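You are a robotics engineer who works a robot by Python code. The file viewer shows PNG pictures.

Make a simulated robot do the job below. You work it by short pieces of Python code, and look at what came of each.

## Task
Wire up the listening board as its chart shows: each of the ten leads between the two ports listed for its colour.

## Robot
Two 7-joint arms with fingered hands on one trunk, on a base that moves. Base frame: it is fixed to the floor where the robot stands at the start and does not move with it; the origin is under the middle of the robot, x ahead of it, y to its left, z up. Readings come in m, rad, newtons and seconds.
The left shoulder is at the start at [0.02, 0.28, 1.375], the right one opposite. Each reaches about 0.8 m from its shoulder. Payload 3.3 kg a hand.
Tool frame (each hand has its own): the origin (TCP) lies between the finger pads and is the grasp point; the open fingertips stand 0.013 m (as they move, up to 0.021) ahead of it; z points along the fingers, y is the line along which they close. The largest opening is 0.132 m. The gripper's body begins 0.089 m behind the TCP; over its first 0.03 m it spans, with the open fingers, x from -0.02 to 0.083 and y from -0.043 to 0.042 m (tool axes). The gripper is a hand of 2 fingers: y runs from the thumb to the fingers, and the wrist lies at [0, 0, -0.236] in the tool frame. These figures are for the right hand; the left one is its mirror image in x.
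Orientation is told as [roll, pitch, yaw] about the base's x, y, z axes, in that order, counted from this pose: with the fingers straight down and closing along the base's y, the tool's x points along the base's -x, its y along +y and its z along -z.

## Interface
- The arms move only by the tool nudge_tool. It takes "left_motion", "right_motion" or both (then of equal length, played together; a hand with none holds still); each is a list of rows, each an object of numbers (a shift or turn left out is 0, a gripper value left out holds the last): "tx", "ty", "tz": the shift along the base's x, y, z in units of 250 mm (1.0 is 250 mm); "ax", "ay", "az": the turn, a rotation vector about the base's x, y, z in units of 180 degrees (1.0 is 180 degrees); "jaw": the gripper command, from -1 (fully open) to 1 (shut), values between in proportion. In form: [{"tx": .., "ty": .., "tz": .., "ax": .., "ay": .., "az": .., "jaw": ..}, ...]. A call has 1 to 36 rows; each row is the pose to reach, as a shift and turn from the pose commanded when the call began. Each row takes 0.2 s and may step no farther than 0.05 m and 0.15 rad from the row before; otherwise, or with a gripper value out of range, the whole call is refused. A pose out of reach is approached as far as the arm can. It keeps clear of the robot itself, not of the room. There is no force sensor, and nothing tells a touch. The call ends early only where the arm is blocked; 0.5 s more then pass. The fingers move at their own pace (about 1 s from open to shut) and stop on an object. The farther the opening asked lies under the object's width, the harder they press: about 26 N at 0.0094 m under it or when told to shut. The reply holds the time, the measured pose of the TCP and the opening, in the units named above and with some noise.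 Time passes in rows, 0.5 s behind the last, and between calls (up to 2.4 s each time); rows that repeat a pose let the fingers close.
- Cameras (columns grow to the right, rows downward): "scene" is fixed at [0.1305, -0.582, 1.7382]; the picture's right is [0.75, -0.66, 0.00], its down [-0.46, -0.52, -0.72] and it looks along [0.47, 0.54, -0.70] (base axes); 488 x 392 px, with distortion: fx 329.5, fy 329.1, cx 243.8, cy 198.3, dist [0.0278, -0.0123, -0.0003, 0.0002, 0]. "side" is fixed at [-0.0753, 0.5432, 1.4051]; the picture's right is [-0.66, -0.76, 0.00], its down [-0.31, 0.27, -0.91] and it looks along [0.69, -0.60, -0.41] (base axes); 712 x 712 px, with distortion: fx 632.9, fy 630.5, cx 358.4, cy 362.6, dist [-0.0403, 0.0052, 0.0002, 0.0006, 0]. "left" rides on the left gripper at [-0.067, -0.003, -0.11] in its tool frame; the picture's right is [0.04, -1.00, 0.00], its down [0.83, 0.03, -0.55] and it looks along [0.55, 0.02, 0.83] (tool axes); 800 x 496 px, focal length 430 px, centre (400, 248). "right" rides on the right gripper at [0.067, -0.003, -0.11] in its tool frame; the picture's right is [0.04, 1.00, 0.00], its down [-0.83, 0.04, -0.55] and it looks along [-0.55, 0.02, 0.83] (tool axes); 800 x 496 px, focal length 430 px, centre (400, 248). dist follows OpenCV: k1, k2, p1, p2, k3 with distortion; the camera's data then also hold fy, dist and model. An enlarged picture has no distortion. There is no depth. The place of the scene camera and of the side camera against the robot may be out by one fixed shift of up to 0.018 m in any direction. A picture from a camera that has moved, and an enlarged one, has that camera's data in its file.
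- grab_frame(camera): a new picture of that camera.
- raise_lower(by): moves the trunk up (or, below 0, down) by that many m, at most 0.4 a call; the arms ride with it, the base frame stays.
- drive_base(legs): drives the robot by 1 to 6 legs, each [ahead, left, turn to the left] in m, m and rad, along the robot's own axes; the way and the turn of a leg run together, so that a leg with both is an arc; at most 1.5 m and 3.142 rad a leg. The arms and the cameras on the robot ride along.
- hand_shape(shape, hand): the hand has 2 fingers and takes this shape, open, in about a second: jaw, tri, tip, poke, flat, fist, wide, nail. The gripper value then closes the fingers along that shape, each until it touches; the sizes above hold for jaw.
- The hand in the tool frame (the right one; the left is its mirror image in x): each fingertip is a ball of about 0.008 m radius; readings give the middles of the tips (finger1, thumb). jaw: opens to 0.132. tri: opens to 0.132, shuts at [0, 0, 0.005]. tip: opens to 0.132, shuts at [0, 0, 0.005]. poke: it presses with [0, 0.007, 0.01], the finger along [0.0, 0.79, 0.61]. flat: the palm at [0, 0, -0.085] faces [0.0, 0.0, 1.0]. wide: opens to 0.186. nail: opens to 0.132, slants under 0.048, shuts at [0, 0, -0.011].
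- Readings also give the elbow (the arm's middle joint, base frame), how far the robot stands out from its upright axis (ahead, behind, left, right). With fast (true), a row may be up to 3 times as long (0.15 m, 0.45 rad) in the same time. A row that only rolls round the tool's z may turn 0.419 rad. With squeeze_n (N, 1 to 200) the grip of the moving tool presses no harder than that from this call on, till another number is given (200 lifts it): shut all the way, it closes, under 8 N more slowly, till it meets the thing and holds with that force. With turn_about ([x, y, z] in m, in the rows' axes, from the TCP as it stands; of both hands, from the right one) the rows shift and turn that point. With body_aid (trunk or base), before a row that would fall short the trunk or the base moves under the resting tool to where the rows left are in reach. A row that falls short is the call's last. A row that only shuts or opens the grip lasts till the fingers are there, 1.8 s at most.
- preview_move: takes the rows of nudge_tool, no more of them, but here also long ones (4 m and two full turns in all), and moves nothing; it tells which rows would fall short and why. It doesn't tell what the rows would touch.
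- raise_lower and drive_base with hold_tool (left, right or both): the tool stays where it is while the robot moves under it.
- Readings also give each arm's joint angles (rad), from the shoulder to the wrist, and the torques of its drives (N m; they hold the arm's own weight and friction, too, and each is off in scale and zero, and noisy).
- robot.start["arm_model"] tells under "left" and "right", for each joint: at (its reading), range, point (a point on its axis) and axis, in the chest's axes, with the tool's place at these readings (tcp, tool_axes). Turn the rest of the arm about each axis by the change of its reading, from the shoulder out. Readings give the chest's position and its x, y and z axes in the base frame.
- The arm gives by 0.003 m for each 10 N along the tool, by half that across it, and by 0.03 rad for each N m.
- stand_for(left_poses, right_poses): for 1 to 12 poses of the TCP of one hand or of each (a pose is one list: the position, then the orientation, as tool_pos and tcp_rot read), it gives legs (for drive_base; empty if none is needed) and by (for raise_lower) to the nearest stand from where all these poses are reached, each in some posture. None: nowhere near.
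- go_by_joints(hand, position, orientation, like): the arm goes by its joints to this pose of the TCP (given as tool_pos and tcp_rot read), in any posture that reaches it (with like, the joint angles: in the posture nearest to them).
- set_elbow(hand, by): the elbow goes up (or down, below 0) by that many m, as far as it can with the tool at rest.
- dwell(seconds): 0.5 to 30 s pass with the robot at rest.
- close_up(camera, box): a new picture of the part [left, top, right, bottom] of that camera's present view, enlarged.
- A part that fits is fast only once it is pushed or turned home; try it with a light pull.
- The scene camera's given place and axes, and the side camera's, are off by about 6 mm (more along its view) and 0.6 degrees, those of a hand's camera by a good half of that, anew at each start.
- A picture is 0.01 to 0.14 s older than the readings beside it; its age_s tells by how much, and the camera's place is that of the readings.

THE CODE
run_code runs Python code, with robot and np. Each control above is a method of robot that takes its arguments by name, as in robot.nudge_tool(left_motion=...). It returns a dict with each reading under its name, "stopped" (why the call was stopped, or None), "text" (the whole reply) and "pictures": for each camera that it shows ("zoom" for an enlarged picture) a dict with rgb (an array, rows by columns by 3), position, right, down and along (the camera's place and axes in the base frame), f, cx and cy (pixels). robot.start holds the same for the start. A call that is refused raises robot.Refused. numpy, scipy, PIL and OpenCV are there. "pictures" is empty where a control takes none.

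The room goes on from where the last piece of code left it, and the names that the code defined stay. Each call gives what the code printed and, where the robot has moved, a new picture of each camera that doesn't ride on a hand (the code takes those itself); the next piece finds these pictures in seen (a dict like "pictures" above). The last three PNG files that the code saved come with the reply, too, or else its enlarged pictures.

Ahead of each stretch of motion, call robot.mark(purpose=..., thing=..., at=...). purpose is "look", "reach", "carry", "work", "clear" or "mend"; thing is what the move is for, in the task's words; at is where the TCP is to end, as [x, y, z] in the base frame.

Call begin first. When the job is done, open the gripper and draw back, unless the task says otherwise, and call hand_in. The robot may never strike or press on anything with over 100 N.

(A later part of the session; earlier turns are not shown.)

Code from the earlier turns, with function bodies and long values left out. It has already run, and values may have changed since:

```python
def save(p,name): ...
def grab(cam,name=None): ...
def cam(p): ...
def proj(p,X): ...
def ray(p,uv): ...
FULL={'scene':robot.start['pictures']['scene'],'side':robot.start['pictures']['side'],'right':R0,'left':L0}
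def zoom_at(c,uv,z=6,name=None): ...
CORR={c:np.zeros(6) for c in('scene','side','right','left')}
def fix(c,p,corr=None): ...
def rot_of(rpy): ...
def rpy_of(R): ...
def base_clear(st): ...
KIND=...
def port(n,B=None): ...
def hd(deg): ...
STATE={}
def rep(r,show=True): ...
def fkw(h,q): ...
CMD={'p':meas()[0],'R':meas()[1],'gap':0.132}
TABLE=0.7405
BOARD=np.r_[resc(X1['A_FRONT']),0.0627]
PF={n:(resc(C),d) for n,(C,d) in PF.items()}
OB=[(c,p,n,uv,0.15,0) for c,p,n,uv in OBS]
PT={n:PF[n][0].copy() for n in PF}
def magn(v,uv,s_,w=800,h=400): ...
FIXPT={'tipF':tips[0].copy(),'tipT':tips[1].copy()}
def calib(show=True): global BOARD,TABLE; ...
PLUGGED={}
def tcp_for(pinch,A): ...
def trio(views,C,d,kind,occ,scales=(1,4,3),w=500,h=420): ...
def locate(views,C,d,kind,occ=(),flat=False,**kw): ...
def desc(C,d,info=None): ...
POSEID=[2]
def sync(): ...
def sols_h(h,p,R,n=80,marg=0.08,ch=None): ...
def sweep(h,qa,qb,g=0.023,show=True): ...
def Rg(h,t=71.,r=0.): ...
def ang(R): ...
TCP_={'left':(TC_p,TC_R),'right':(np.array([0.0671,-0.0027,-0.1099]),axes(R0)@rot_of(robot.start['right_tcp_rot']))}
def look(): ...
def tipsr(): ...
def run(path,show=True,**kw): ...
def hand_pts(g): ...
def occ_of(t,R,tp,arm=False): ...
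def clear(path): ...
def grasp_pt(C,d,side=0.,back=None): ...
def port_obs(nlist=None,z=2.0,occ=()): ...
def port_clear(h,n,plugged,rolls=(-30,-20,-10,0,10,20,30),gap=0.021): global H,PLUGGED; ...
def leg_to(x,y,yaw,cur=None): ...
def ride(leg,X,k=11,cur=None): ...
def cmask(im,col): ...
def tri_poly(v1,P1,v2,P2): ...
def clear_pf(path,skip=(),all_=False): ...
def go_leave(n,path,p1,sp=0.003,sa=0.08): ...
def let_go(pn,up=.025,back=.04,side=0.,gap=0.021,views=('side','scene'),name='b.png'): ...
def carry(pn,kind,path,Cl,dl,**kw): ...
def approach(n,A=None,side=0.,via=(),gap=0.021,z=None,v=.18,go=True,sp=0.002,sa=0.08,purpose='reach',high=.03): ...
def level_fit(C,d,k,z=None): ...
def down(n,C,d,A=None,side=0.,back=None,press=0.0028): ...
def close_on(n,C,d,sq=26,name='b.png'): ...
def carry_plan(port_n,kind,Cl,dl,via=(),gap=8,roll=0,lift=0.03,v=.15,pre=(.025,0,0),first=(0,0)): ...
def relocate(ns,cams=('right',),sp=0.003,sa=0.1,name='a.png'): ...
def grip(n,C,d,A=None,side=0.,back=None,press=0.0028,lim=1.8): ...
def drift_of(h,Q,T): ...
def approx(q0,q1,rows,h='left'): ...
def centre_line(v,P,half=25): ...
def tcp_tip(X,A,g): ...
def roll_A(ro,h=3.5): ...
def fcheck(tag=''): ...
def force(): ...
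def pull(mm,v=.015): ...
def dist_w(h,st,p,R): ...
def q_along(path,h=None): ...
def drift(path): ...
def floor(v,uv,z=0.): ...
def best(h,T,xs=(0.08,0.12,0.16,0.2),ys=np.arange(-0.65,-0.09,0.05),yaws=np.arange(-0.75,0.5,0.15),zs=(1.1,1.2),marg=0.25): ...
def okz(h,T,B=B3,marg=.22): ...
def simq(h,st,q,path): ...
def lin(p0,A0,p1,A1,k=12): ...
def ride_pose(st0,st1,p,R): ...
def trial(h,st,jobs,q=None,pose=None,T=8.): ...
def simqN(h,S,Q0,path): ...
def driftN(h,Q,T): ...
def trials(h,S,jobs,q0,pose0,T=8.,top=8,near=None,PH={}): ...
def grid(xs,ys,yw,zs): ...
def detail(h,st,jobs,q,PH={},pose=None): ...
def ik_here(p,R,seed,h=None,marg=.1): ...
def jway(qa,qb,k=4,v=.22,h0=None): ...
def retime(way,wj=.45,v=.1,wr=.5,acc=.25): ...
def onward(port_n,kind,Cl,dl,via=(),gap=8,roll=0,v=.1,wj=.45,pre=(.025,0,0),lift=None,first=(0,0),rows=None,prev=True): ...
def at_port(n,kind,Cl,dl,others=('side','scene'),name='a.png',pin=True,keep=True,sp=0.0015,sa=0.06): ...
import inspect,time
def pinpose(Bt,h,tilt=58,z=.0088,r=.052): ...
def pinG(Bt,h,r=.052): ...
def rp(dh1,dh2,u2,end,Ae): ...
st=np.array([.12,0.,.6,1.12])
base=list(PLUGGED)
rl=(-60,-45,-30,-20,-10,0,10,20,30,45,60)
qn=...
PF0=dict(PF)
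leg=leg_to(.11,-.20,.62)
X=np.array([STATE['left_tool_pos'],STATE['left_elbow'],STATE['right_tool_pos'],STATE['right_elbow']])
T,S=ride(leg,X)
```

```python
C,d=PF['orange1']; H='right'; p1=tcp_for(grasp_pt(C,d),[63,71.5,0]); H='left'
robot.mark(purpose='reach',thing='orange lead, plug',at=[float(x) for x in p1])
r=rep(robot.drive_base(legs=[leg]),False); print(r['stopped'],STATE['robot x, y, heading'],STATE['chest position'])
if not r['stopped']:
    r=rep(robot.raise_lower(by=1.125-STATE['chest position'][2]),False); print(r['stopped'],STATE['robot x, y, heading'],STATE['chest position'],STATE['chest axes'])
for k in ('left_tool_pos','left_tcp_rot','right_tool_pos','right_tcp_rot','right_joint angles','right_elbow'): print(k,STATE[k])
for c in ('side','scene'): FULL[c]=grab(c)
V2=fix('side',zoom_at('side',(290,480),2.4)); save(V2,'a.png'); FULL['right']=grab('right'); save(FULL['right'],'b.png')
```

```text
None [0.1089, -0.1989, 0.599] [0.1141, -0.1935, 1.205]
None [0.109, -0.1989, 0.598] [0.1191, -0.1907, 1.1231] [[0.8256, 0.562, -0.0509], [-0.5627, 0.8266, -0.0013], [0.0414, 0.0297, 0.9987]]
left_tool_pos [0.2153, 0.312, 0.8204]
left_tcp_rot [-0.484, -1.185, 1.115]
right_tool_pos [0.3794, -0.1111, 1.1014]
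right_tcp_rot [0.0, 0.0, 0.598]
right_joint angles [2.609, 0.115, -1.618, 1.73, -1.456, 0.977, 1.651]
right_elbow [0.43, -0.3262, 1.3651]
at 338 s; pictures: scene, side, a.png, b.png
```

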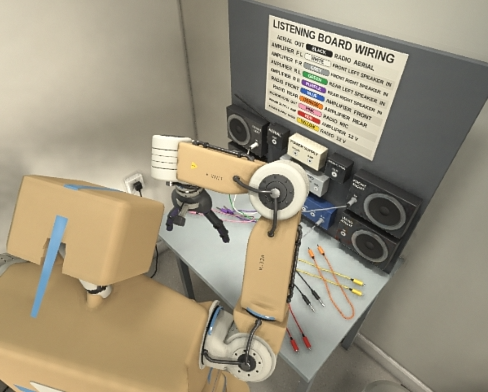

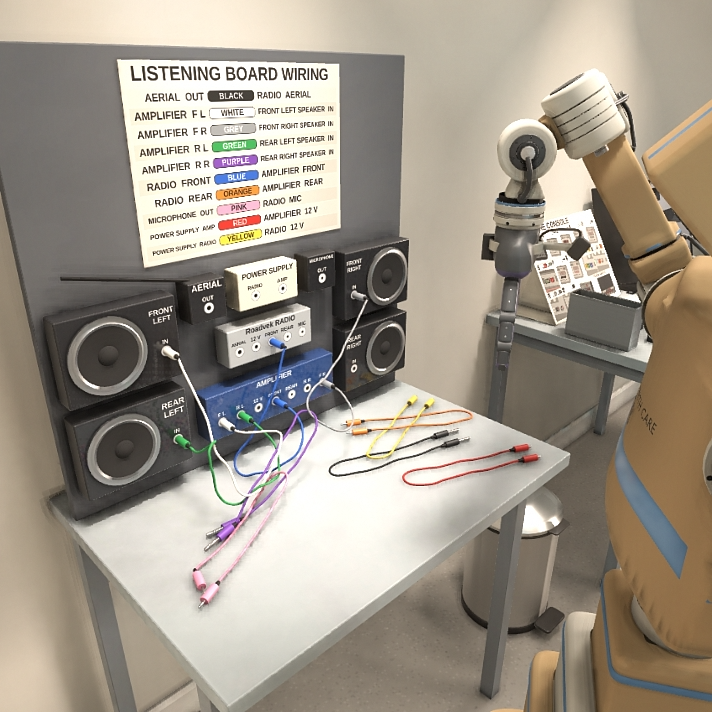

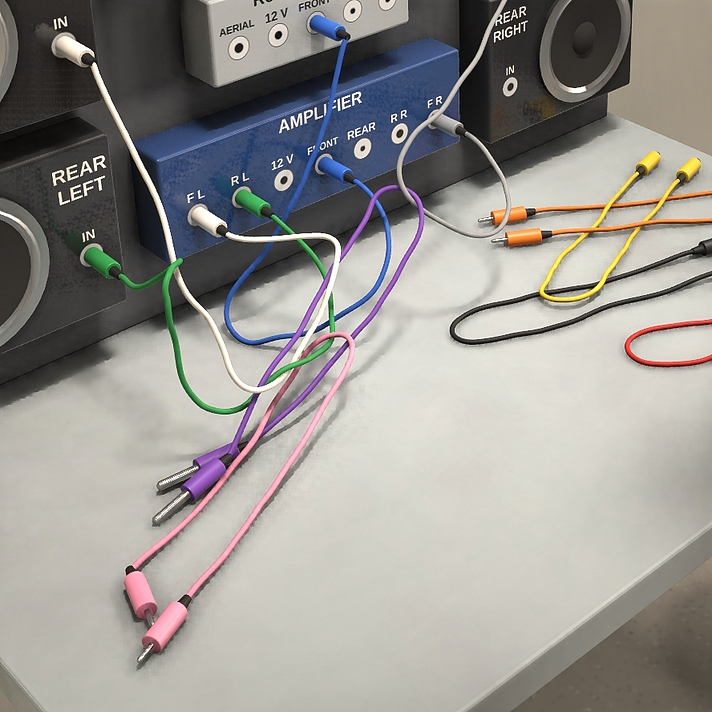

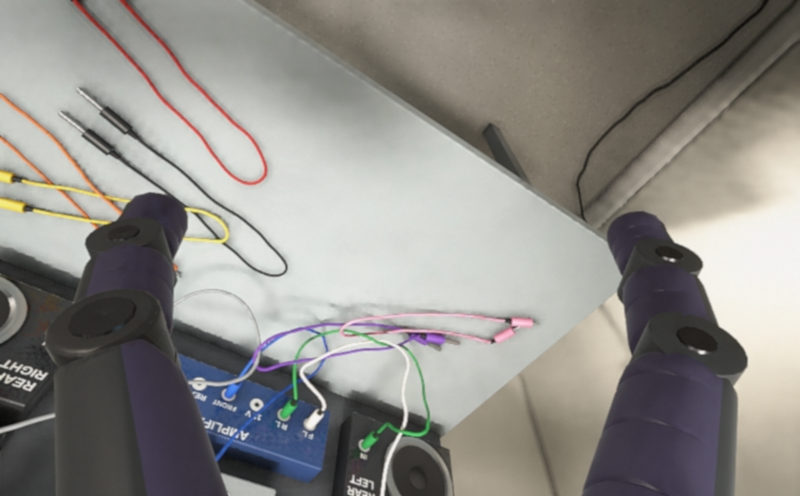

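```python
H='right'; t,R=sync(); CMD['gap']=.132; print(t,ang(R))
Vr=fix('right',zoom_at('right',(320,350),2.4)); save(Vr,'a.png')
Vs=fix('side',zoom_at('side',(315,400),4.5)); save(Vs,'b.png')
```

```text
[ 0.37929341 -0.11075982  1.10165752] [-145.77782161   -0.01292886    0.00213531]
at 338 s; pictures: a.png, b.png
```

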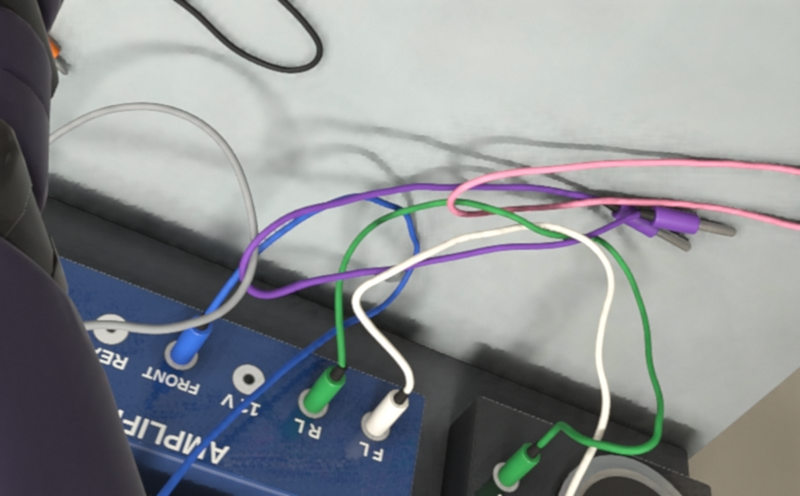

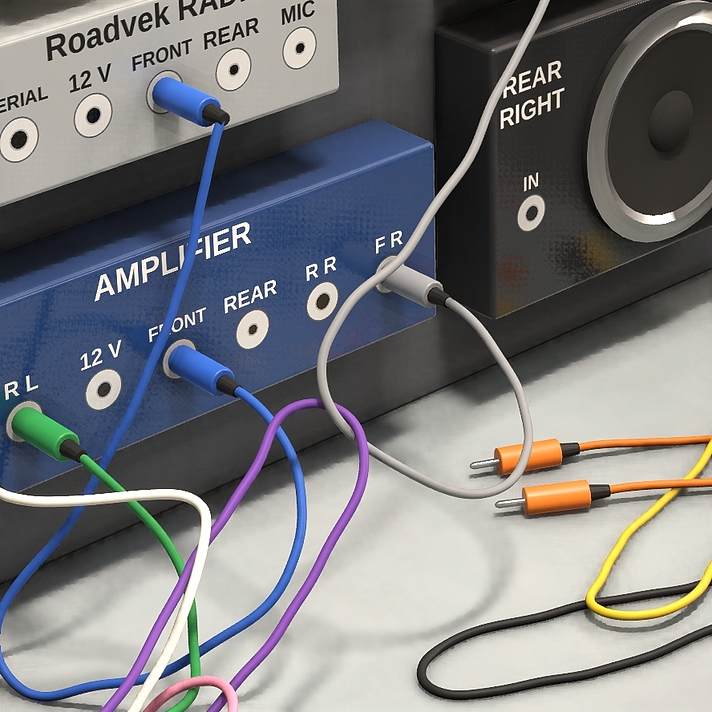

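```python
np.set_printoptions(suppress=True,precision=3)
greyS=[(445,298),(480,330),(510,375),(528,420),(522,465),(500,490),(460,492),(410,473),(365,445),(335,410),(322,370),(335,320),(370,280),(410,245),(450,185),(490,110),(540,10)]
greyR=[(52,138),(100,113),(150,106),(200,127),(232,165),(250,210),(254,255),(240,295),(205,320),(150,329),(90,326)]
G3=tri_poly(Vs,greyS,Vr,greyR); print('grey\n',G3)
pA=[(232,455),(250,405),(275,360),(305,305),(335,255),(365,215),(385,188)]; pAR=[(625,215),(585,238),(520,247),(440,259),(370,272),(300,286),(258,294)]
print('purple A\n',tri_poly(V2,pA,Vr,pAR))
pB=[(400,187),(420,205),(418,235),(395,280),(365,325),(335,365),(300,402),(245,445)]; pBR=[(243,272),(258,240),(300,212),(380,193),(430,186),(520,188),(600,200)]
print('purple B\n',tri_poly(V2,pB,Vr,pBR))
kA=[(133,567),(180,530),(220,485),(255,425),(290,375),(320,343),(342,335)]; kAR=[(795,226),(720,210),(650,201),(560,205),(500,211),(460,213)]
print('pink A\n',tri_poly(V2,kA,Vr,kAR))
kB=[(350,342),(345,375),(310,435),(270,495),(230,548),(190,597)]; kBR=[(452,200),(475,181),(530,170),(600,164),(700,163),(795,171)]
print('pink B\n',tri_poly(V2,kB,Vr,kBR))
wh=[(225,232),(270,238),(320,237),(337,250),(330,295),(305,345),(280,378),(255,390),(232,372),(212,325),(183,285),(160,215),(130,140),(95,65)]; whR=[(408,390),(385,345),(357,305),(375,280),(420,257),(480,235),(540,228),(590,243),(610,285),(600,350),(604,420),(585,470)]
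print('white\n',tri_poly(V2,wh,Vr,whR))
gr=[(270,215),(305,248),(325,290),(333,335),(315,355),(280,378),(245,405),(215,410),(185,385),(173,330),(167,290),(178,263)]; grR=[(342,365),(339,310),(347,255),(380,220),(440,203),(490,207),(540,230),(600,243),(635,285),(650,360),(658,435),(620,450),(565,428)]
print('green\n',tri_poly(V2,gr,Vr,grR))
```

```text
grey
 [[ 0.758 -0.165  0.822  0.   ]
 [ 0.787 -0.152  0.766  0.   ]
 [ 0.723 -0.133  0.809  0.   ]
 [ 0.69  -0.111  0.84   0.   ]
 [ 0.668 -0.094  0.874  0.   ]
 [ 0.662 -0.081  0.899  0.   ]
 [ 0.666 -0.072  0.916  0.   ]
 [ 0.68  -0.068  0.925  0.   ]
 [ 0.753 -0.063  0.887  0.   ]
 [ 0.758 -0.084  0.899  0.   ]
 [ 0.764 -0.108  0.905  0.   ]]
purple A
 [[ 0.681  0.138  0.758  0.   ]
 [ 0.69   0.114  0.783  0.   ]
 [ 0.709  0.082  0.794  0.   ]
 [ 0.732  0.044  0.807  0.   ]
 [ 0.746  0.01   0.824  0.   ]
 [ 0.75  -0.025  0.849  0.   ]
 [ 0.752 -0.043  0.862  0.   ]]
purple B
 [[ 0.746 -0.055  0.859  0.   ]
 [ 0.729 -0.058  0.852  0.   ]
 [ 0.715 -0.046  0.837  0.   ]
 [ 0.703 -0.011  0.812  0.   ]
 [ 0.698  0.014  0.795  0.   ]
 [ 0.677  0.059  0.786  0.   ]
 [ 0.656  0.1    0.789  0.   ]]
pink A
 [[0.61  0.208 0.781 0.   ]
 [0.643 0.182 0.757 0.   ]
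 [0.672 0.151 0.744 0.   ]
 [0.704 0.105 0.751 0.   ]
 [0.682 0.051 0.805 0.   ]
 [0.719 0.045 0.781 0.003]]
pink B
 [[0.705 0.032 0.789 0.009]
 [0.69  0.037 0.783 0.   ]
 [0.667 0.059 0.78  0.   ]
 [0.649 0.095 0.768 0.   ]
 [0.622 0.148 0.756 0.   ]
 [0.594 0.199 0.755 0.   ]]
white
 [[0.796 0.068 0.845 0.   ]
 [0.777 0.04  0.839 0.   ]
 [0.879 0.057 0.734 0.   ]
 [0.739 0.011 0.834 0.   ]
 [0.723 0.027 0.821 0.   ]
 [0.766 0.085 0.739 0.   ]
 [0.714 0.098 0.766 0.   ]
 [0.688 0.117 0.787 0.   ]
 [0.636 0.09  0.868 0.   ]
 [0.633 0.082 0.912 0.   ]
 [0.671 0.112 0.915 0.   ]
 [0.733 0.147 0.896 0.   ]]
green
 [[0.896 0.063 0.77  0.   ]
 [0.923 0.061 0.707 0.   ]
 [0.924 0.057 0.655 0.   ]
 [0.755 0.012 0.777 0.   ]
 [0.809 0.073 0.683 0.   ]
 [0.705 0.057 0.78  0.   ]
 [0.736 0.112 0.743 0.   ]
 [0.637 0.085 0.843 0.   ]
 [0.694 0.154 0.795 0.   ]
 [0.698 0.166 0.84  0.   ]
 [0.697 0.168 0.886 0.   ]
 [0.659 0.112 0.936 0.   ]
 [0.741 0.139 0.87  0.   ]]
at 338 s; pictures: none, as the robot has not moved
```

```python
print({k:np.round(v,4).tolist() for k,v in FIXPT.items()})
import types
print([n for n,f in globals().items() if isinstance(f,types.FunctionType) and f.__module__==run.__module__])
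print(TCP_); print(STATE['right_fingertips'],STATE['left_fingertips'])
print([(o[0],o[2],o[5]) for o in OB if o[2] in FIXPT][:30])
```

```text
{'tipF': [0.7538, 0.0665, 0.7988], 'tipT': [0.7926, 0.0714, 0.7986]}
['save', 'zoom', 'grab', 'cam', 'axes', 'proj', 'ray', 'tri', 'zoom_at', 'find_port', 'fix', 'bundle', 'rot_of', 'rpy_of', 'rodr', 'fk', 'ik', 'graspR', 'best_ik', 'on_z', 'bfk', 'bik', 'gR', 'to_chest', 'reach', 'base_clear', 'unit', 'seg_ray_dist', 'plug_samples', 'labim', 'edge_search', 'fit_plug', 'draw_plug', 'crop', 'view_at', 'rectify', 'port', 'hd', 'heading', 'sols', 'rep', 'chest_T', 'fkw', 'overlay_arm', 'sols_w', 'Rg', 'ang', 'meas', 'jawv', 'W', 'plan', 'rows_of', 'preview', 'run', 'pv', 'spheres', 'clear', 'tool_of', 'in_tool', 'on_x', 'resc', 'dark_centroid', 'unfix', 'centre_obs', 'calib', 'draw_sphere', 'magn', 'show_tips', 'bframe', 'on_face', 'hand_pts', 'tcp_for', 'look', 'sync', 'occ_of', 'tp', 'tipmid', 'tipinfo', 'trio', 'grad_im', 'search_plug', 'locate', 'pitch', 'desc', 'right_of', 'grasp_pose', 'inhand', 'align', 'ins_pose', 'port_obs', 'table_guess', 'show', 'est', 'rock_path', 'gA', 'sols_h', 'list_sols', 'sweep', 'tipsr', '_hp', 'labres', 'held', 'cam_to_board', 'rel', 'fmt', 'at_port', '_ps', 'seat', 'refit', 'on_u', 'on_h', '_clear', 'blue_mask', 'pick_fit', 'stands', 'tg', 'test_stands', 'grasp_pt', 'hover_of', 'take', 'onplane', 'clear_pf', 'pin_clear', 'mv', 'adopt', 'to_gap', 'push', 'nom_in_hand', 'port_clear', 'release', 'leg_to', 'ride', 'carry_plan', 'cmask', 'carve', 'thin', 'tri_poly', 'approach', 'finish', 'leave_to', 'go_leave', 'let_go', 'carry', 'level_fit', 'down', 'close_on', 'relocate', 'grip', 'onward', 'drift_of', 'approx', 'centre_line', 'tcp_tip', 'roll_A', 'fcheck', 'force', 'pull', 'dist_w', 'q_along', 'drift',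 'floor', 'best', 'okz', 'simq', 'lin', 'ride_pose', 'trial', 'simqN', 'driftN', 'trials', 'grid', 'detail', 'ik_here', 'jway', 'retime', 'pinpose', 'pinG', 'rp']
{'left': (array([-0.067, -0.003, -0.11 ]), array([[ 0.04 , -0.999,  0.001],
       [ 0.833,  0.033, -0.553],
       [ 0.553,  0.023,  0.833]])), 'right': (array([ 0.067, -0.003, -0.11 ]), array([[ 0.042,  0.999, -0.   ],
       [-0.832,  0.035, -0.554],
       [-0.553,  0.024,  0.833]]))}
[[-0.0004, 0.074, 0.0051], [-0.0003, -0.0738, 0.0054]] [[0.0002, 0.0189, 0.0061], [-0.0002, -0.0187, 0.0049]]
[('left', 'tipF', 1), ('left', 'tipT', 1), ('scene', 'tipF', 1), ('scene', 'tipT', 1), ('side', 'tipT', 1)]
at 338 s; pictures: none, as the robot has not moved
```

```python
p,t,R=look(); occ=occ_of(t,R,tipsr()); po=port_obs(occ=occ,z=4); print([(n,(uv-proj(fix(H,c_),port(n))).round(1),round(c_['f'])) for c_,n,uv in po])
POSEID[0]+=1; OB.extend([(H,c_,m,uv,0.5,POSEID[0]) for c_,m,uv in po])
relocate(['orange1','orange2','yellow1','yellow2','black1','black2'],cams=('side','scene'),sp=.0015,sa=.05)
st=[.119,-.191,.598,1.123]; detail('right',st,[('orange1','A_REAR',10),('orange2','R_REAR',15)],qn)
qa=np.array(STATE['right_joint angles'])
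for P,A in (([.70,-.30,.88],[50,70,0]),([.72,-.30,.85],[60,71,0])):
    Q,E=sols_h('right',np.array(P),Rg(*A),n=200); k=(np.abs(Q[:,2])<1.2)&(Q[:,6]>0); Q,E=Q[k],E[k]; o=np.argsort(E[:,2])
    for i in o[::max(1,len(o)//5)]: print(Q[i].round(2),E[i].round(2))
    print()
```

```text
[('A_12', array([2.2, 3.7]), 1720)]
orange1 C [ 0.777 -0.205  0.746] head 62.0 pitch -0.3 inl [57, 41]/[87, 115] med [0.078, 0.173]
orange2 C [ 0.814 -0.219  0.746] head 68.2 pitch -0.3 inl [69, 42]/[91, 93] med [0.061, 0.139]
yellow1 C [ 0.77  -0.405  0.746] head -69.8 pitch -0.1 inl [79, 75]/[98, 100] med [0.057, 0.063]
yellow2 C [ 0.805 -0.385  0.746] head -69.3 pitch -0.3 inl [79, 71]/[96, 104] med [0.041, 0.068]
black1 C [ 0.624 -0.315  0.746] head -103.3 pitch 0.1 inl [84, 85]/[129, 102] med [0.056, 0.039]
black2 C [ 0.66  -0.323  0.746] head -102.2 pitch 0.1 inl [95, 68]/[141, 91] med [0.045, 0.062]
start [ 0.632 -0.307  0.734] [30. 71.  5.]
  orange1 [ 0.23  0.88 -0.49  1.28 -0.26  0.3   2.35] 0.1
Traceback (most recent call last):
  File "code249", line 4, in <module>
    st=[.119,-.191,.598,1.123]; detail('right',st,[('orange1','A_REAR',10),('orange2','R_REAR',15)],qn)
                                ~~~~~~^^^^^^^^^^^^^^^^^^^^^^^^^^^^^^^^^^^^^^^^^^^^^^^^^^^^^^^^^^^^^^^^^
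  File "code200", line 8, in detail
    print(' ',m,q.round(2),round(e*1000,1),dr(h,Q,8.),'in',simq(h,st,q,lin(pi,Ai,pi+.04*NB,Ai,2))[0][-1].round(2)); p,A=pi,Ai
                                           ~~^^^^^^^^
TypeError: 'int' object is not callable
at 338 s; pictures: a.png
```

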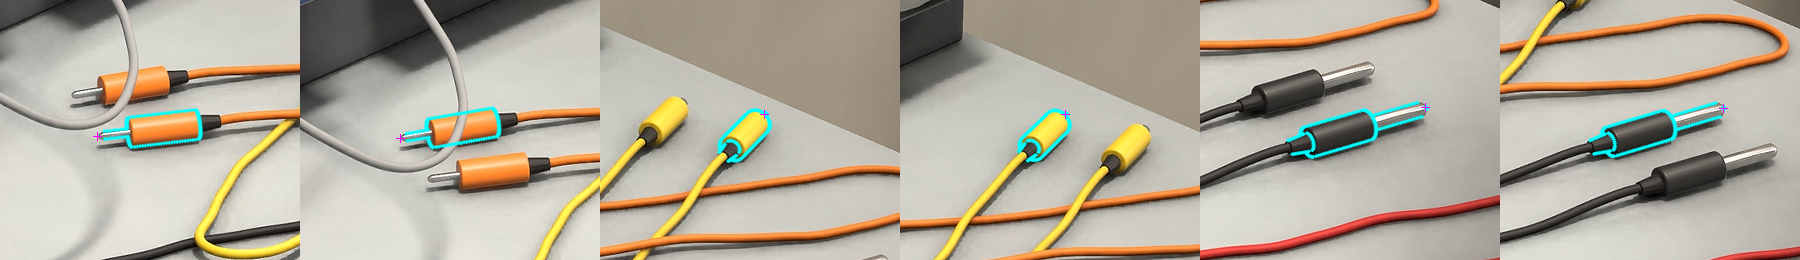

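```python
def dr(h,Q,T):
    D=drift_of(h,Q,T); sx=1 if h=='left' else -1; return round(float(D@[sx*.945,0,.326]),3),round(float(D@[-sx*.326,0,.945]),3)
st=[.119,-.191,.598,1.123]; detail('right',st,[('orange1','A_REAR',10),('orange2','R_REAR',15)],qn)
qa=np.array(STATE['right_joint angles'])
for P,A in (([.70,-.30,.88],[50,70,0]),([.74,-.27,.83],[62,71,0])):
    Q,E=sols_h('right',np.array(P),Rg(*A),n=300); k=(np.abs(Q[:,2])<1.4)&(Q[:,6]>0); Q,E=Q[k],E[k]; o=np.argsort(Q[:,2])
    for i in o[::max(1,len(o)//6)]: print(Q[i].round(2),E[i].round(2))
    print()
```

```text
start [ 0.632 -0.307  0.734] [30. 71.  5.]
  orange1 [ 0.23  0.88 -0.49  1.28 -0.26  0.3   2.35] 0.1
  A_REAR [ 0.57  0.07 -0.68  1.29  1.04 -0.74  1.83] 0.1 (-0.01, 0.109) in [ 0.65  0.07 -0.6   1.13  0.86 -0.7   1.96]
  orange2 [ 0.56  0.8  -0.53  0.75 -0.63  0.6   2.06] 0.3
  R_REAR [ 0.74 -0.01 -0.57  1.51  1.29 -0.92  1.4 ] 0.4 (-0.12, 0.225) in [ 0.78  0.01 -0.48  1.37  1.04 -0.9   1.59]
[ 0.53  1.66 -1.35  2.14  0.5  -0.17  2.84] [ 0.46 -0.65  1.13]
[-0.42  1.76 -0.56  2.13  0.71 -0.2   2.88] [ 0.49 -0.63  1.15]
[-0.9   1.26  0.44  2.14  0.05 -0.15  2.73] [ 0.41 -0.67  1.06]
[-1.05  1.34  0.49  2.14  0.17 -0.15  2.76] [ 0.42 -0.67  1.08]
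[-0.29  0.63  0.64  2.12 -0.88 -0.22  2.51] [ 0.35 -0.6   0.9 ]
[-0.09  0.42  0.81  2.1  -1.24 -0.29  2.44] [ 0.36 -0.54  0.87]
[-0.01  0.36  0.88  2.08 -1.37 -0.32  2.42] [ 0.36 -0.51  0.86]

[ 0.64  1.42 -1.34  1.7   0.33  0.2   2.84] [ 0.49 -0.62  1.07]
[ 0.11  1.35 -0.66  1.71  0.14  0.22  2.74] [ 0.47 -0.63  1.05]
[-0.16  1.07 -0.01  1.7  -0.35  0.2   2.5 ] [ 0.43 -0.63  0.98]
[-0.11  0.88  0.22  1.67 -0.65  0.14  2.34] [ 0.42 -0.6   0.94]
[ 0.05  0.59  0.54  1.6  -1.12 -0.04  2.11] [ 0.41 -0.54  0.89]
[ 0.16  0.46  0.71  1.54 -1.34 -0.18  2.01] [ 0.41 -0.51  0.87]
[ 0.19  0.43  0.75  1.53 -1.39 -0.21  1.99] [ 0.42 -0.5   0.87]
at 338 s; pictures: none, as the robot has not moved
```

```python
P=np.array([.735,-.275,.84]); A=[60,71,0]
for seed in ([0.11,1.35,-0.66,1.71,0.14,0.22,2.74],[-0.16,1.07,-0.01,1.7,-0.35,0.2,2.5]):
    qb,e=ik_here(P,Rg(*A),seed); print(qb.round(2),e); print(sweep('right',qa,qb,g=.132))
    detail('right',st,[('orange1','A_REAR',10),('orange2','R_REAR',15)],qb)
```

```text
[ 0.05  1.41 -0.65  1.78  0.21  0.16  2.78] 1.6359575048629005e-05
0.0 tcp [ 0.38 -0.11  1.1 ] wrist [ 0.38 -0.12  1.34] elbow [ 0.43 -0.33  1.37]
0.2 tcp [ 0.36 -0.04  1.07] wrist [ 0.48 -0.11  1.27] elbow [ 0.54 -0.34  1.26]
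0.4 tcp [0.41 0.   1.07] wrist [ 0.58 -0.14  1.16] elbow [ 0.58 -0.4   1.13]
0.6 tcp [ 0.54 -0.01  1.01] wrist [ 0.63 -0.23  1.03] elbow [ 0.56 -0.49  1.03]
0.8 tcp [ 0.67 -0.12  0.9 ] wrist [ 0.64 -0.36  0.94] elbow [ 0.5  -0.58  1.01]
1.0 tcp [ 0.74 -0.27  0.84] wrist [ 0.62 -0.47  0.92] elbow [ 0.47 -0.64  1.06]
{'board': (50.4, 'F0', 20), 'table': (90.9, 'T0', 20), 'plugs': (51.2, 'F0', 'A_FR', 18)}
start [ 0.746 -0.267  0.863] [60. 74. -1.]
  orange1 [ 0.33  0.96 -0.76  1.29 -0.04  0.32  2.51] 0.2
  A_REAR [ 0.64  0.18 -0.9   1.28  1.07 -0.88  2.01] 0.1 (-0.017, 0.109) in [ 0.7   0.17 -0.81  1.13  0.86 -0.82  2.15]
  orange2 [ 0.56  0.85 -0.7   0.83 -0.43  0.63  2.24] 0.4
  R_REAR [ 1.06  0.4  -1.33  1.53  1.23 -1.42  2.16] 0.4 (0.097, 0.049) in [ 0.94  0.34 -0.98  1.41  0.88 -1.23  2.22]
[-0.25  1.08  0.07  1.78 -0.31  0.15  2.54] 1.3726445002719017e-05
0.0 tcp [ 0.38 -0.11  1.1 ] wrist [ 0.38 -0.12  1.34] elbow [ 0.43 -0.33  1.37]
0.2 tcp [ 0.33 -0.05  1.08] wrist [ 0.46 -0.1   1.27] elbow [ 0.54 -0.32  1.25]
0.4 tcp [0.37 0.   1.1 ] wrist [ 0.55 -0.13  1.17] elbow [ 0.58 -0.36  1.1 ]
0.6 tcp [ 0.51 -0.    1.05] wrist [ 0.62 -0.22  1.05] elbow [ 0.55 -0.45  0.99]
0.8 tcp [ 0.66 -0.11  0.93] wrist [ 0.64 -0.34  0.95] elbow [ 0.48 -0.55  0.95]
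1.0 tcp [ 0.74 -0.27  0.84] wrist [ 0.62 -0.47  0.92] elbow [ 0.42 -0.63  0.99]
{'board': (50.4, 'F0', 20), 'table': (90.9, 'T0', 20), 'plugs': (52.1, 'F0', 'A_FR', 18)}
start [ 0.746 -0.267  0.863] [60. 74. -1.]
  orange1 [ 0.2   0.82 -0.34  1.27 -0.38  0.28  2.25] 0.2
  A_REAR [ 0.54 -0.   -0.56  1.3   1.01 -0.66  1.74] 0.1 (-0.007, 0.111) in [ 0.63  0.01 -0.49  1.13  0.85 -0.63  1.85]
  orange2 [ 0.57  0.77 -0.44  0.69 -0.74  0.57  1.95] 0.3
  R_REAR [ 0.74 -0.01 -0.57  1.51  1.29 -0.92  1.4 ] 0.4 (-0.078, 0.239) in [ 0.78  0.01 -0.48  1.37  1.04 -0.9   1.59]
at 338 s; pictures: none, as the robot has not moved
```

```python
GREY=np.array([[.81,-.172,.842],[.785,-.172,.833],[.758,-.165,.822],[.723,-.133,.809],[.715,-.10,.815],[.72,-.07,.83],[.735,-.055,.855],[.753,-.063,.887],[.758,-.084,.899],[.764,-.108,.905],[.79,-.18,.95],[.82,-.262,1.01]])
def dens(P,n=8): P=np.array(P,float); s=np.linspace(0,len(P)-1,(len(P)-1)*n+1); return np.array([np.interp(s,range(len(P)),P[:,j]) for j in range(3)]).T
def cord_clear(path,P):
    X=dens(P); best=(999,)
    for i,(p,R,g) in enumerate(path):
        c,r,nm=hand_pts(max(g,.013)); D=np.linalg.norm((c@R.T+p)[:,None]-X[None],axis=2)-r[:,None]-.002; j=np.unravel_index(D.argmin(),D.shape); best=min(best,(round(float(D.min()*1000),1),nm[j[0]],i,X[j[1]].round(3).tolist()))
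    return best
for P,A in (([.68,-.28,.88],[55,71,0]),([.69,-.30,.86],[55,71,0]),([.66,-.26,.88],[60,71,0])):
    qb,e=ik_here(np.array(P),Rg(*A),[0.0,1.4,-0.55,1.9,0.2,0.1,2.75]); pth=[(*fkw('right',qa+s*(qb-qa))[:2],.132) for s in np.linspace(0,1,31)]
    print(P,qb.round(2),round(e,4),clear(pth),cord_clear(pth,GREY))
print(robot.go_by_joints.__doc__)
```

```text
[0.68, -0.28, 0.88] [-0.3   1.7  -0.61  2.15  0.62 -0.13  2.81] 0.0 {'board': (108.8, 'F0', 29), 'table': (130.9, 'T0', 30), 'plugs': (107.0, 'F0', 'A_FR', 25)} (63.5, 'F0', 23, [0.777, -0.144, 0.928])
[0.69, -0.3, 0.86] [-0.34  1.66 -0.62  2.04  0.64 -0.04  2.82] 0.0 {'board': (100.3, 'F0', 29), 'table': (110.9, 'T0', 30), 'plugs': (94.6, 'F0', 'A_FR', 25)} (59.4, 'F0', 23, [0.774, -0.135, 0.922])
[0.66, -0.26, 0.88] [-0.26  1.66 -0.6   2.17  0.53 -0.09  2.77] 0.0004 {'board': (124.2, 'F0', 30), 'table': (131.0, 'T0', 30), 'plugs': (115.1, 'F0', 'A_FR', 26)} (74.2, 'F0', 24, [0.777, -0.144, 0.928])
None
at 338 s; pictures: none, as the robot has not moved
```

```python
P=np.array([.69,-.30,.86]); A=[55,71,0]; qb,e=ik_here(P,Rg(*A),[-0.35,1.5,-0.4,2.04,0.4,-0.04,2.75]); print(qb.round(2),e,rpy_of(Rg(*A)), np.abs(rot_of(rpy_of(Rg(*A)))-Rg(*A)).max())
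pth=[(*fkw('right',qa+s*(qb-qa))[:2],.132) for s in np.linspace(0,1,31)]; print(clear(pth),cord_clear(pth,GREY))
C,d=PF['orange1']; p1=tcp_for(grasp_pt(C,d),[62,71.5,0])
robot.mark(purpose='reach',thing='orange lead, plug',at=[float(x) for x in p1])
r=rep(robot.go_by_joints(hand='right',position=P.tolist(),orientation=rpy_of(Rg(*A)).tolist(),like=qb.tolist()),False)
print(r['stopped'],r['clock'],STATE['right_tool_pos'],STATE['right_joint angles'],STATE['right_elbow'],STATE['chest position'])
t,R=sync(); print(t,ang(R)); save(FULL['right'],'a.png')
for c in ('side','scene'): FULL[c]=grab(c)
```

```text
[-0.52  1.69 -0.48  2.04  0.69 -0.04  2.83] 0.00013054570540613214 [ 0.     1.239 -2.182] 5.551115123125783e-16
{'board': (98.9, 'F0', 28), 'table': (110.9, 'T0', 30), 'plugs': (93.8, 'F0', 'A_FR', 24)} (55.9, 'F0', 22, [0.774, -0.135, 0.922])
None 344.0 [0.6907, -0.3003, 0.8604] [-0.372, 1.707, -0.627, 2.07, 0.693, -0.051, 2.829] [0.4826, -0.6357, 1.1328] [0.1197, -0.1915, 1.1195]
[ 0.69 -0.3   0.86] [55.096 70.842  0.101]
at 344 s; pictures: scene, side, a.png
```

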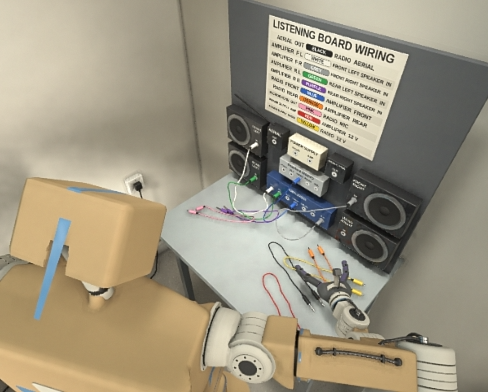

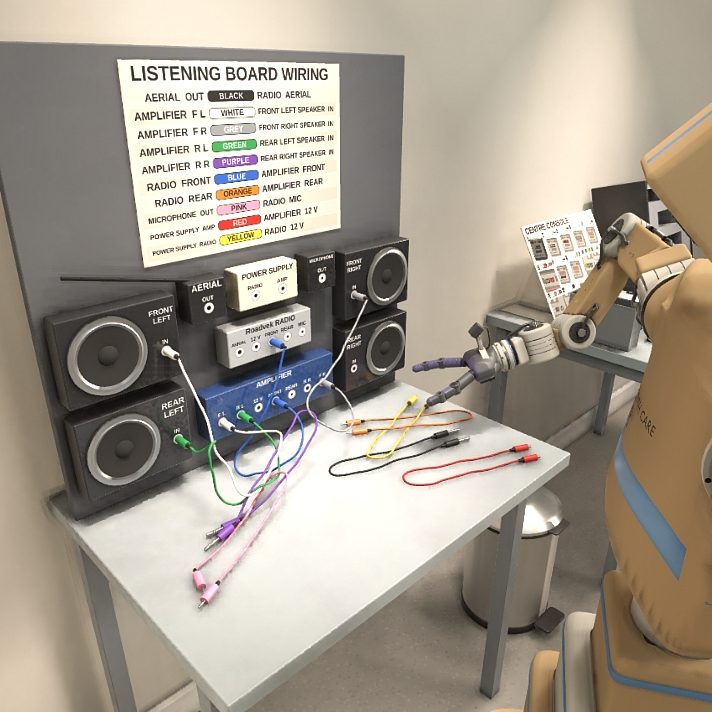

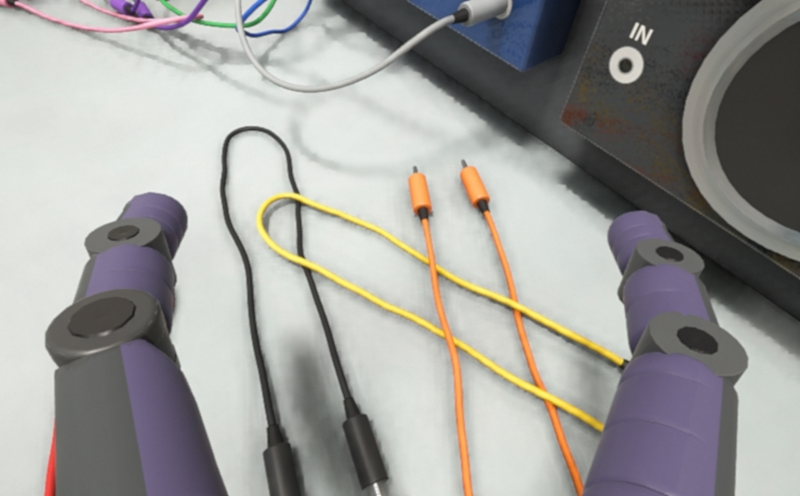

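```python
print({k:v.round(4).tolist() for k,v in PT.items() if k[:3] in('ora','bla','yel')})
p,t,R=look(); occ=occ_of(t,R,tipsr()); po=port_obs(occ=occ,z=4); print([(n,(uv-proj(fix(H,c_),port(n))).round(1),round(c_['f'])) for c_,n,uv in po])
POSEID[0]+=1; new=[(H,c_,m,uv,0.5,POSEID[0]) for c_,m,uv in po]; ims=[]
for n in ('orange1','orange2','black1','black2'):
    C,d=PF[n]; k=KIND[n[:-1]]; raw=zoom_at(H,proj(fix(H,p),C),4); v=fix(H,raw)
    C2,d2,info=locate([v],C,d,k,flat=True,sp=.002,sa=.03); uv=proj(v,C2); print(n,desc(C2,d2,info),((C2-C)*1000).round(1),'vs PT',((C2-PT[n])*1000).round(1) if n in PT else None)
    if n in PT: new.append((H,cam(raw),n,uv,0.8,POSEID[0]))
    ims.append(trio([v],C2,d2,k,(),(1.,),300,300))
save(np.hstack(ims),'a.png')
```

```text
{'black1': [0.6235, -0.3147, 0.7459], 'black2': [0.6599, -0.3235, 0.7459], 'yellow1': [0.7703, -0.4049, 0.746], 'yellow2': [0.8047, -0.3855, 0.746], 'orange1': [0.7769, -0.2043, 0.7461], 'orange2': [0.8142, -0.219, 0.7458]}
[('S_RR', array([-24.6,   2.7]), 1720)]
orange1 C [ 0.775 -0.203  0.746] head 61.9 pitch -0.4 inl [57]/[69] med [0.026] [-2.   2.1 -0.1] vs PT [-1.8  1.8 -0.2]
orange2 C [ 0.812 -0.217  0.746] head 68.1 pitch -0.6 inl [79]/[83] med [0.045] [-2.3  2.   0. ] vs PT [-2.2  1.8  0. ]
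black1 C [ 0.622 -0.312  0.746] head -103.5 pitch 0.1 inl [47]/[47] med [0.019] [-1.2  2.3  0. ] vs PT [-1.1  2.4 -0.1]
black2 C [ 0.659 -0.321  0.746] head -102.5 pitch 0.1 inl [40]/[48] med [0.011] [-1.4  2.  -0. ] vs PT [-1.3  2.2 -0. ]
at 344 s; pictures: a.png
```

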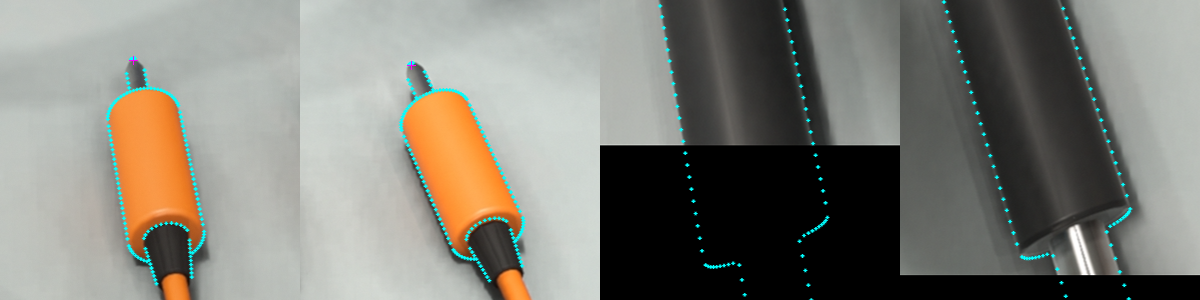

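```python
SAVE0=dict(CORR={k:v.copy() for k,v in CORR.items()},BOARD=BOARD.copy(),TABLE=TABLE,PT={k:v.copy() for k,v in PT.items()})
OB.extend(new); ps=calib(); print({k:v for k,v in ps.items() if k[0]=='right'}); print((BOARD-SAVE0['BOARD'])*1000,(TABLE-SAVE0['TABLE'])*1000)
path=approach('orange1',A=[62,71.5,0],go=False,high=.035)
print(cord_clear(path,GREY)); print(q_along(path)[-1].round(2))
C,d=PF['orange1']; p1=tcp_for(grasp_pt(C,d)-[0,0,.0028],[62,71.5,0]); print(clear_pf([(p1,Rg(62,71.5,0),.021)],['orange1']),clear([(p1,Rg(62,71.5,0),.021)]))
```

```text
scene [-2.   5.6 -3.  -6.6 -4.5  2.8] sd [0.5 0.4 0.2 0.3 0.4 0.3] rms 0.52
side [ 6.6 -6.9  2.4 -1.3 -2.5 -5.4] sd [0.4 0.2 0.2 0.2 0.3 0.2] rms 0.56
right [-0.6 -1.7 -0.2 -2.1 -0.6 -0.1] sd [0.6 0.6 0.6 1.2 1.1 1.1] rms 0.42
left [ 1.4  1.5  2.4 -2.2  1.7 -1.6] sd [0.1 0.1 0.2 0.4 0.3 0.3] rms 0.78
board [ 0.846 -0.05   0.842  0.062] [0.15 0.1  0.14 0.35] table 0.7394
{('right', 0): array([-1.59, -0.36,  0.66, -0.93, -0.44, -0.21]), ('right', 2): array([ 0.25,  0.02,  0.32, -0.63, -0.57,  0.48]), ('right', 20): array([-0.53, -0.55,  0.03,  1.31, -1.21,  0.88]), ('right', 21): array([ 1.72,  0.48, -1.06, -0.43,  2.01, -1.17])}
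[-0.038 -0.096 -0.003  0.761] -0.028670128277674678
{'board': (50.5, 'F0', 6), 'table': (18.3, 'T0', 7), 'plugs': (68.4, 'F0', 'A_FR', 4)} [(-3.0, 'F0', 'orange2', 8), (27.9, 'palm', 'black2', 8)]
 9 every row is in reach
(43.8, 'T0', 4, [0.758, -0.165, 0.822])
[ 0.28  0.97 -0.55  1.39 -0.18  0.26  2.46]
[(-4.6, 'F0', 'orange2', 0), (25.8, 'palm', 'black2', 0)] {'board': (54.3, 'F1', 0), 'table': (-2.5, 'T0', 0), 'plugs': (98.4, 'F0', 'A_FR', 0)}
at 344 s; pictures: scene, side
```

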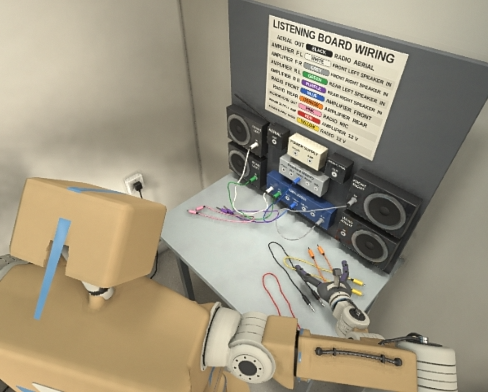

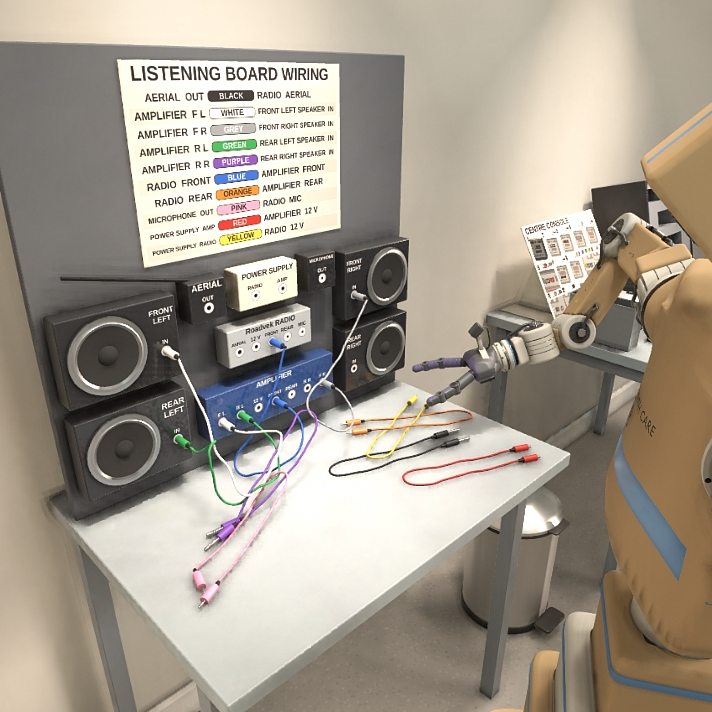

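```python
src=inspect.getsource(calib).replace("if k[0]=='left' else","if k[0]=='left' or k[1]>=20 else"); exec(src,globals()); 
ps=calib(); print({k:v for k,v in ps.items() if k[0]=='right'}); print((BOARD-SAVE0['BOARD'])*1000,(TABLE-SAVE0['TABLE'])*1000)
C,d=PF['orange1']
for dh in (0,-6,-12):
    for tl in (71.5,67):
        for bk in (.006,.009):
            A=[62+dh,tl,0]; p1=tcp_for(grasp_pt(C,d,.0015,bk),A); print(dh,tl,bk,clear_pf([(p1,Rg(*A),.020)],[])[:2])
C,d=PF['orange2']; A=[68,71.5,0]; p1=tcp_for(grasp_pt(C,d),A); print('orange2 first',clear_pf([(p1,Rg(*A),.021)],['orange2']),clear([(p1,Rg(*A),.021)]))
```

```text
scene [-2.8  5.2 -3.1 -6.7 -4.1  3.3] sd [0.5 0.4 0.2 0.3 0.4 0.3] rms 0.55
side [ 5.9 -7.   1.9 -1.4 -1.9 -5.2] sd [0.4 0.2 0.2 0.2 0.3 0.2] rms 0.56
right [ 0.9 -1.2 -1.6 -0.  -2.5  1. ] sd [0.3 0.4 0.3 0.9 0.8 0.6] rms 0.54
left [ 1.3  1.6  2.  -2.2  1.5 -1.3] sd [0.1 0.1 0.2 0.4 0.3 0.3] rms 0.79
board [ 0.846 -0.05   0.843  0.062] [0.14 0.09 0.14 0.34] table 0.7397
{('right', 0): array([-2.47, -0.83,  1.64, -2.95,  1.02, -0.74]), ('right', 2): array([-0.83,  0.27,  0.56, -1.05,  0.25, -0.52]), ('right', 20): array([-0.24, -0.22, -0.  ,  0.52, -0.57,  0.38]), ('right', 21): array([ 0.38,  0.23, -0.1 , -0.36,  0.49, -0.32])}
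[-0.335  0.101  0.277  0.164] 0.2967641365154705
0 71.5 0.006 [(-1.5, 'F0', 'orange2', 0), (1.9, 'F0', 'orange1', 0)]
0 71.5 0.009 [(-1.0, 'F0', 'orange2', 0), (1.9, 'F0', 'orange1', 0)]
0 67 0.006 [(-0.8, 'F0', 'orange2', 0), (1.9, 'F0', 'orange1', 0)]
0 67 0.009 [(-0.5, 'F0', 'orange2', 0), (1.9, 'F0', 'orange1', 0)]
-6 71.5 0.006 [(0.5, 'F0', 'orange2', 0), (1.8, 'F0', 'orange1', 0)]
-6 71.5 0.009 [(1.8, 'F0', 'orange1', 0), (1.8, 'F0', 'orange2', 0)]
-6 67 0.006 [(0.9, 'F0', 'orange2', 0), (1.8, 'F0', 'orange1', 0)]
-6 67 0.009 [(1.8, 'F0', 'orange1', 0), (2.1, 'F0', 'orange2', 0)]
-12 71.5 0.006 [(1.5, 'F0', 'orange1', 0), (3.5, 'F0', 'orange2', 0)]
-12 71.5 0.009 [(1.5, 'F0', 'orange1', 0), (5.2, 'F0', 'orange2', 0)]
-12 67 0.006 [(1.5, 'F0', 'orange1', 0), (3.7, 'F0', 'orange2', 0)]
-12 67 0.009 [(1.5, 'F0', 'orange1', 0), (5.3, 'F0', 'orange2', 0)]
orange2 first [(2.4, 'T0', 'orange1', 0), (19.8, 'flange', 'yellow1', 0)] {'board': (15.8, 'F1', 0), 'table': (0.3, 'T0', 0), 'plugs': (94.8, 'T0', 'A_FR', 0)}
at 344 s; pictures: none, as the robot has not moved
```

```python
C,d=approach('orange1',A=[54,71,0],side=.0015,high=.035,gap=.021)
pl=grab('left'); pr=FULL['right']
save(np.vstack([np.ascontiguousarray(pl['rgb'][:,::-1]),pr['rgb']]),'b.png'); print(STATE['left_fingertips'],STATE['right_fingertips'])
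```

```text
{'board': (56.4, 'F0', 6), 'table': (18.3, 'T0', 7), 'plugs': (70.8, 'F0', 'A_FR', 4)} [(1.3, 'F0', 'orange2', 8), (21.0, 'flange', 'black2', 8)]
 9 every row is in reach
t 346.1 rows 8 at [ 0.767 -0.219  0.77 ] [53.8 71.   0.1] err [-0.1 -1.9  2.1] gap 0.0334 q [ 0.18  0.98 -0.54  1.57 -0.03  0.03  2.51]
orange1 C [ 0.777 -0.205  0.746] head 61.9 pitch 0.0 inl [74]/[75] med [0.017]
 pic [ 0.768 -0.22   0.769] [53.8 71.1  0.1] err [ 0.6 -2.2  1.3] tips [[20.8, 5.0], [-28.9, 6.0]]
[[0.0002, 0.0189, 0.0061], [-0.0002, -0.0187, 0.0049]] [[0.0006, 0.0208, 0.005], [0.0001, -0.0289, 0.006]]
at 346 s; pictures: scene, side, a.png, b.png
```

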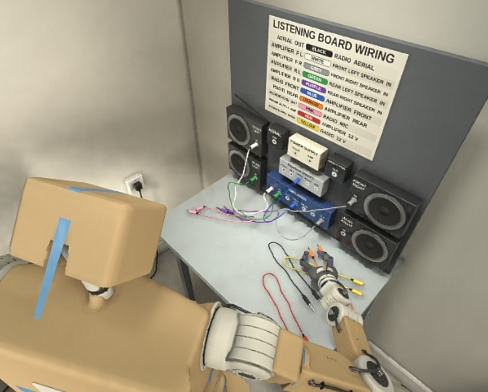

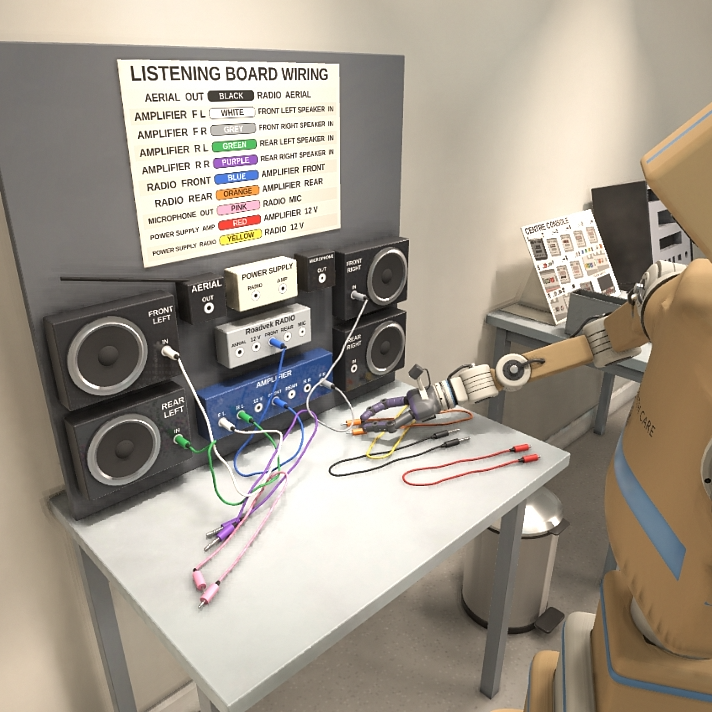

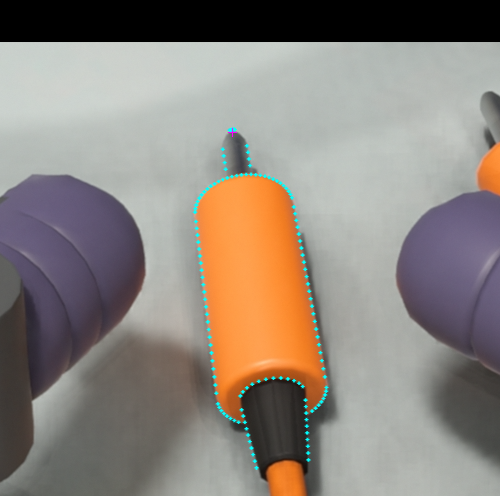

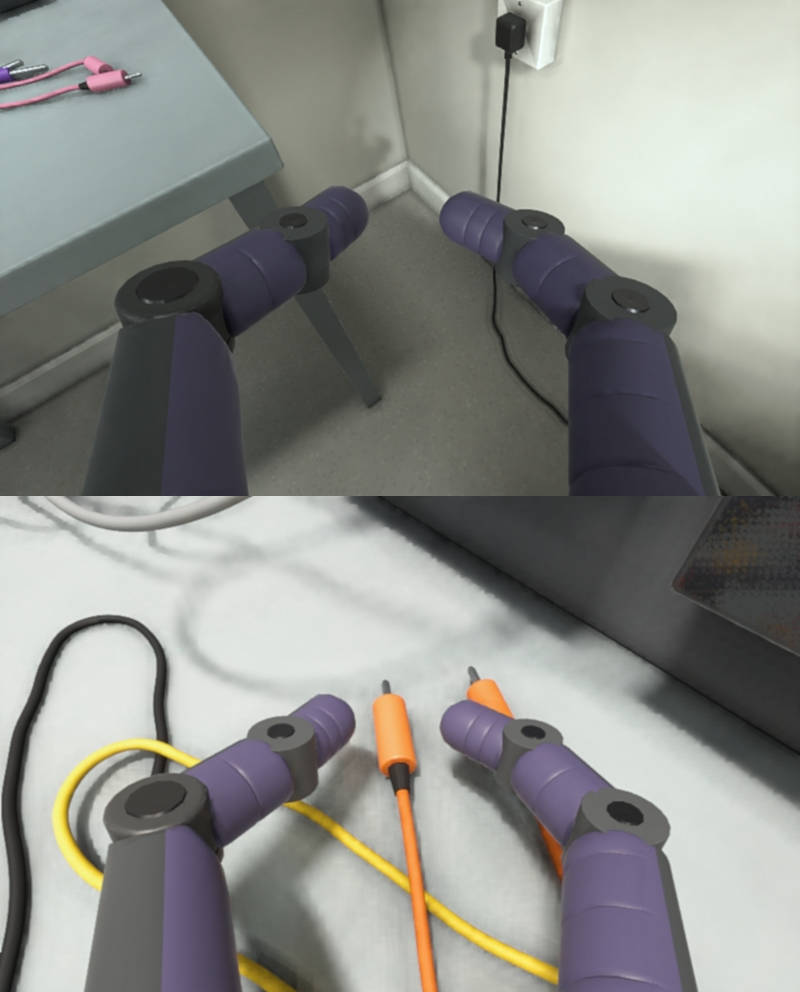

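```python
TR=[];TL=[]
for i in range(6):
    r=rep(robot.grab_frame(camera='right'),False); TR.append(STATE['right_fingertips']); TL.append(STATE['left_fingertips'])
print(np.mean(TR,0)*1000,np.mean(TL,0)*1000,STATE['right_finger_gap'],STATE['left_finger_gap'],STATE['clock'])
pr=r['pictures']['right']; pl=grab('left'); FULL['right']=pr; FULL['left']=pl
def ell(c,uv,z=4,rad=(30,18)):
    raw=zoom_at(c,uv,z); q=proj(raw,ray(FULL[c],uv)[0]+ray(FULL[c],uv)[1]*.1); return raw,q
ims=[]; RAW={}
for c,pts in (('right',[(281,236),(155,302),(533,236),(625,316)]),('left',[(800-294,220),(800-164,285),(800-533,220),(800-630,300)])):
    row=[]
    for j,uv in enumerate(pts):
        raw,q=ell(c,uv); RAW[c,j]=(raw,q); m=magn(raw,q,1,380,260); row.append(m['rgb'] if c=='right' else m['rgb'][:,::-1])
    ims.append(np.hstack(row))
save(np.vstack(ims),'a.png')
```

```text
[[  0.6  20.8   5. ]
 [  0.1 -28.9   6. ]] [[  0.2  18.9   6.1]
 [ -0.2 -18.7   4.9]] 0.0334 0.0191 346.1
at 346 s; pictures: a.png
```

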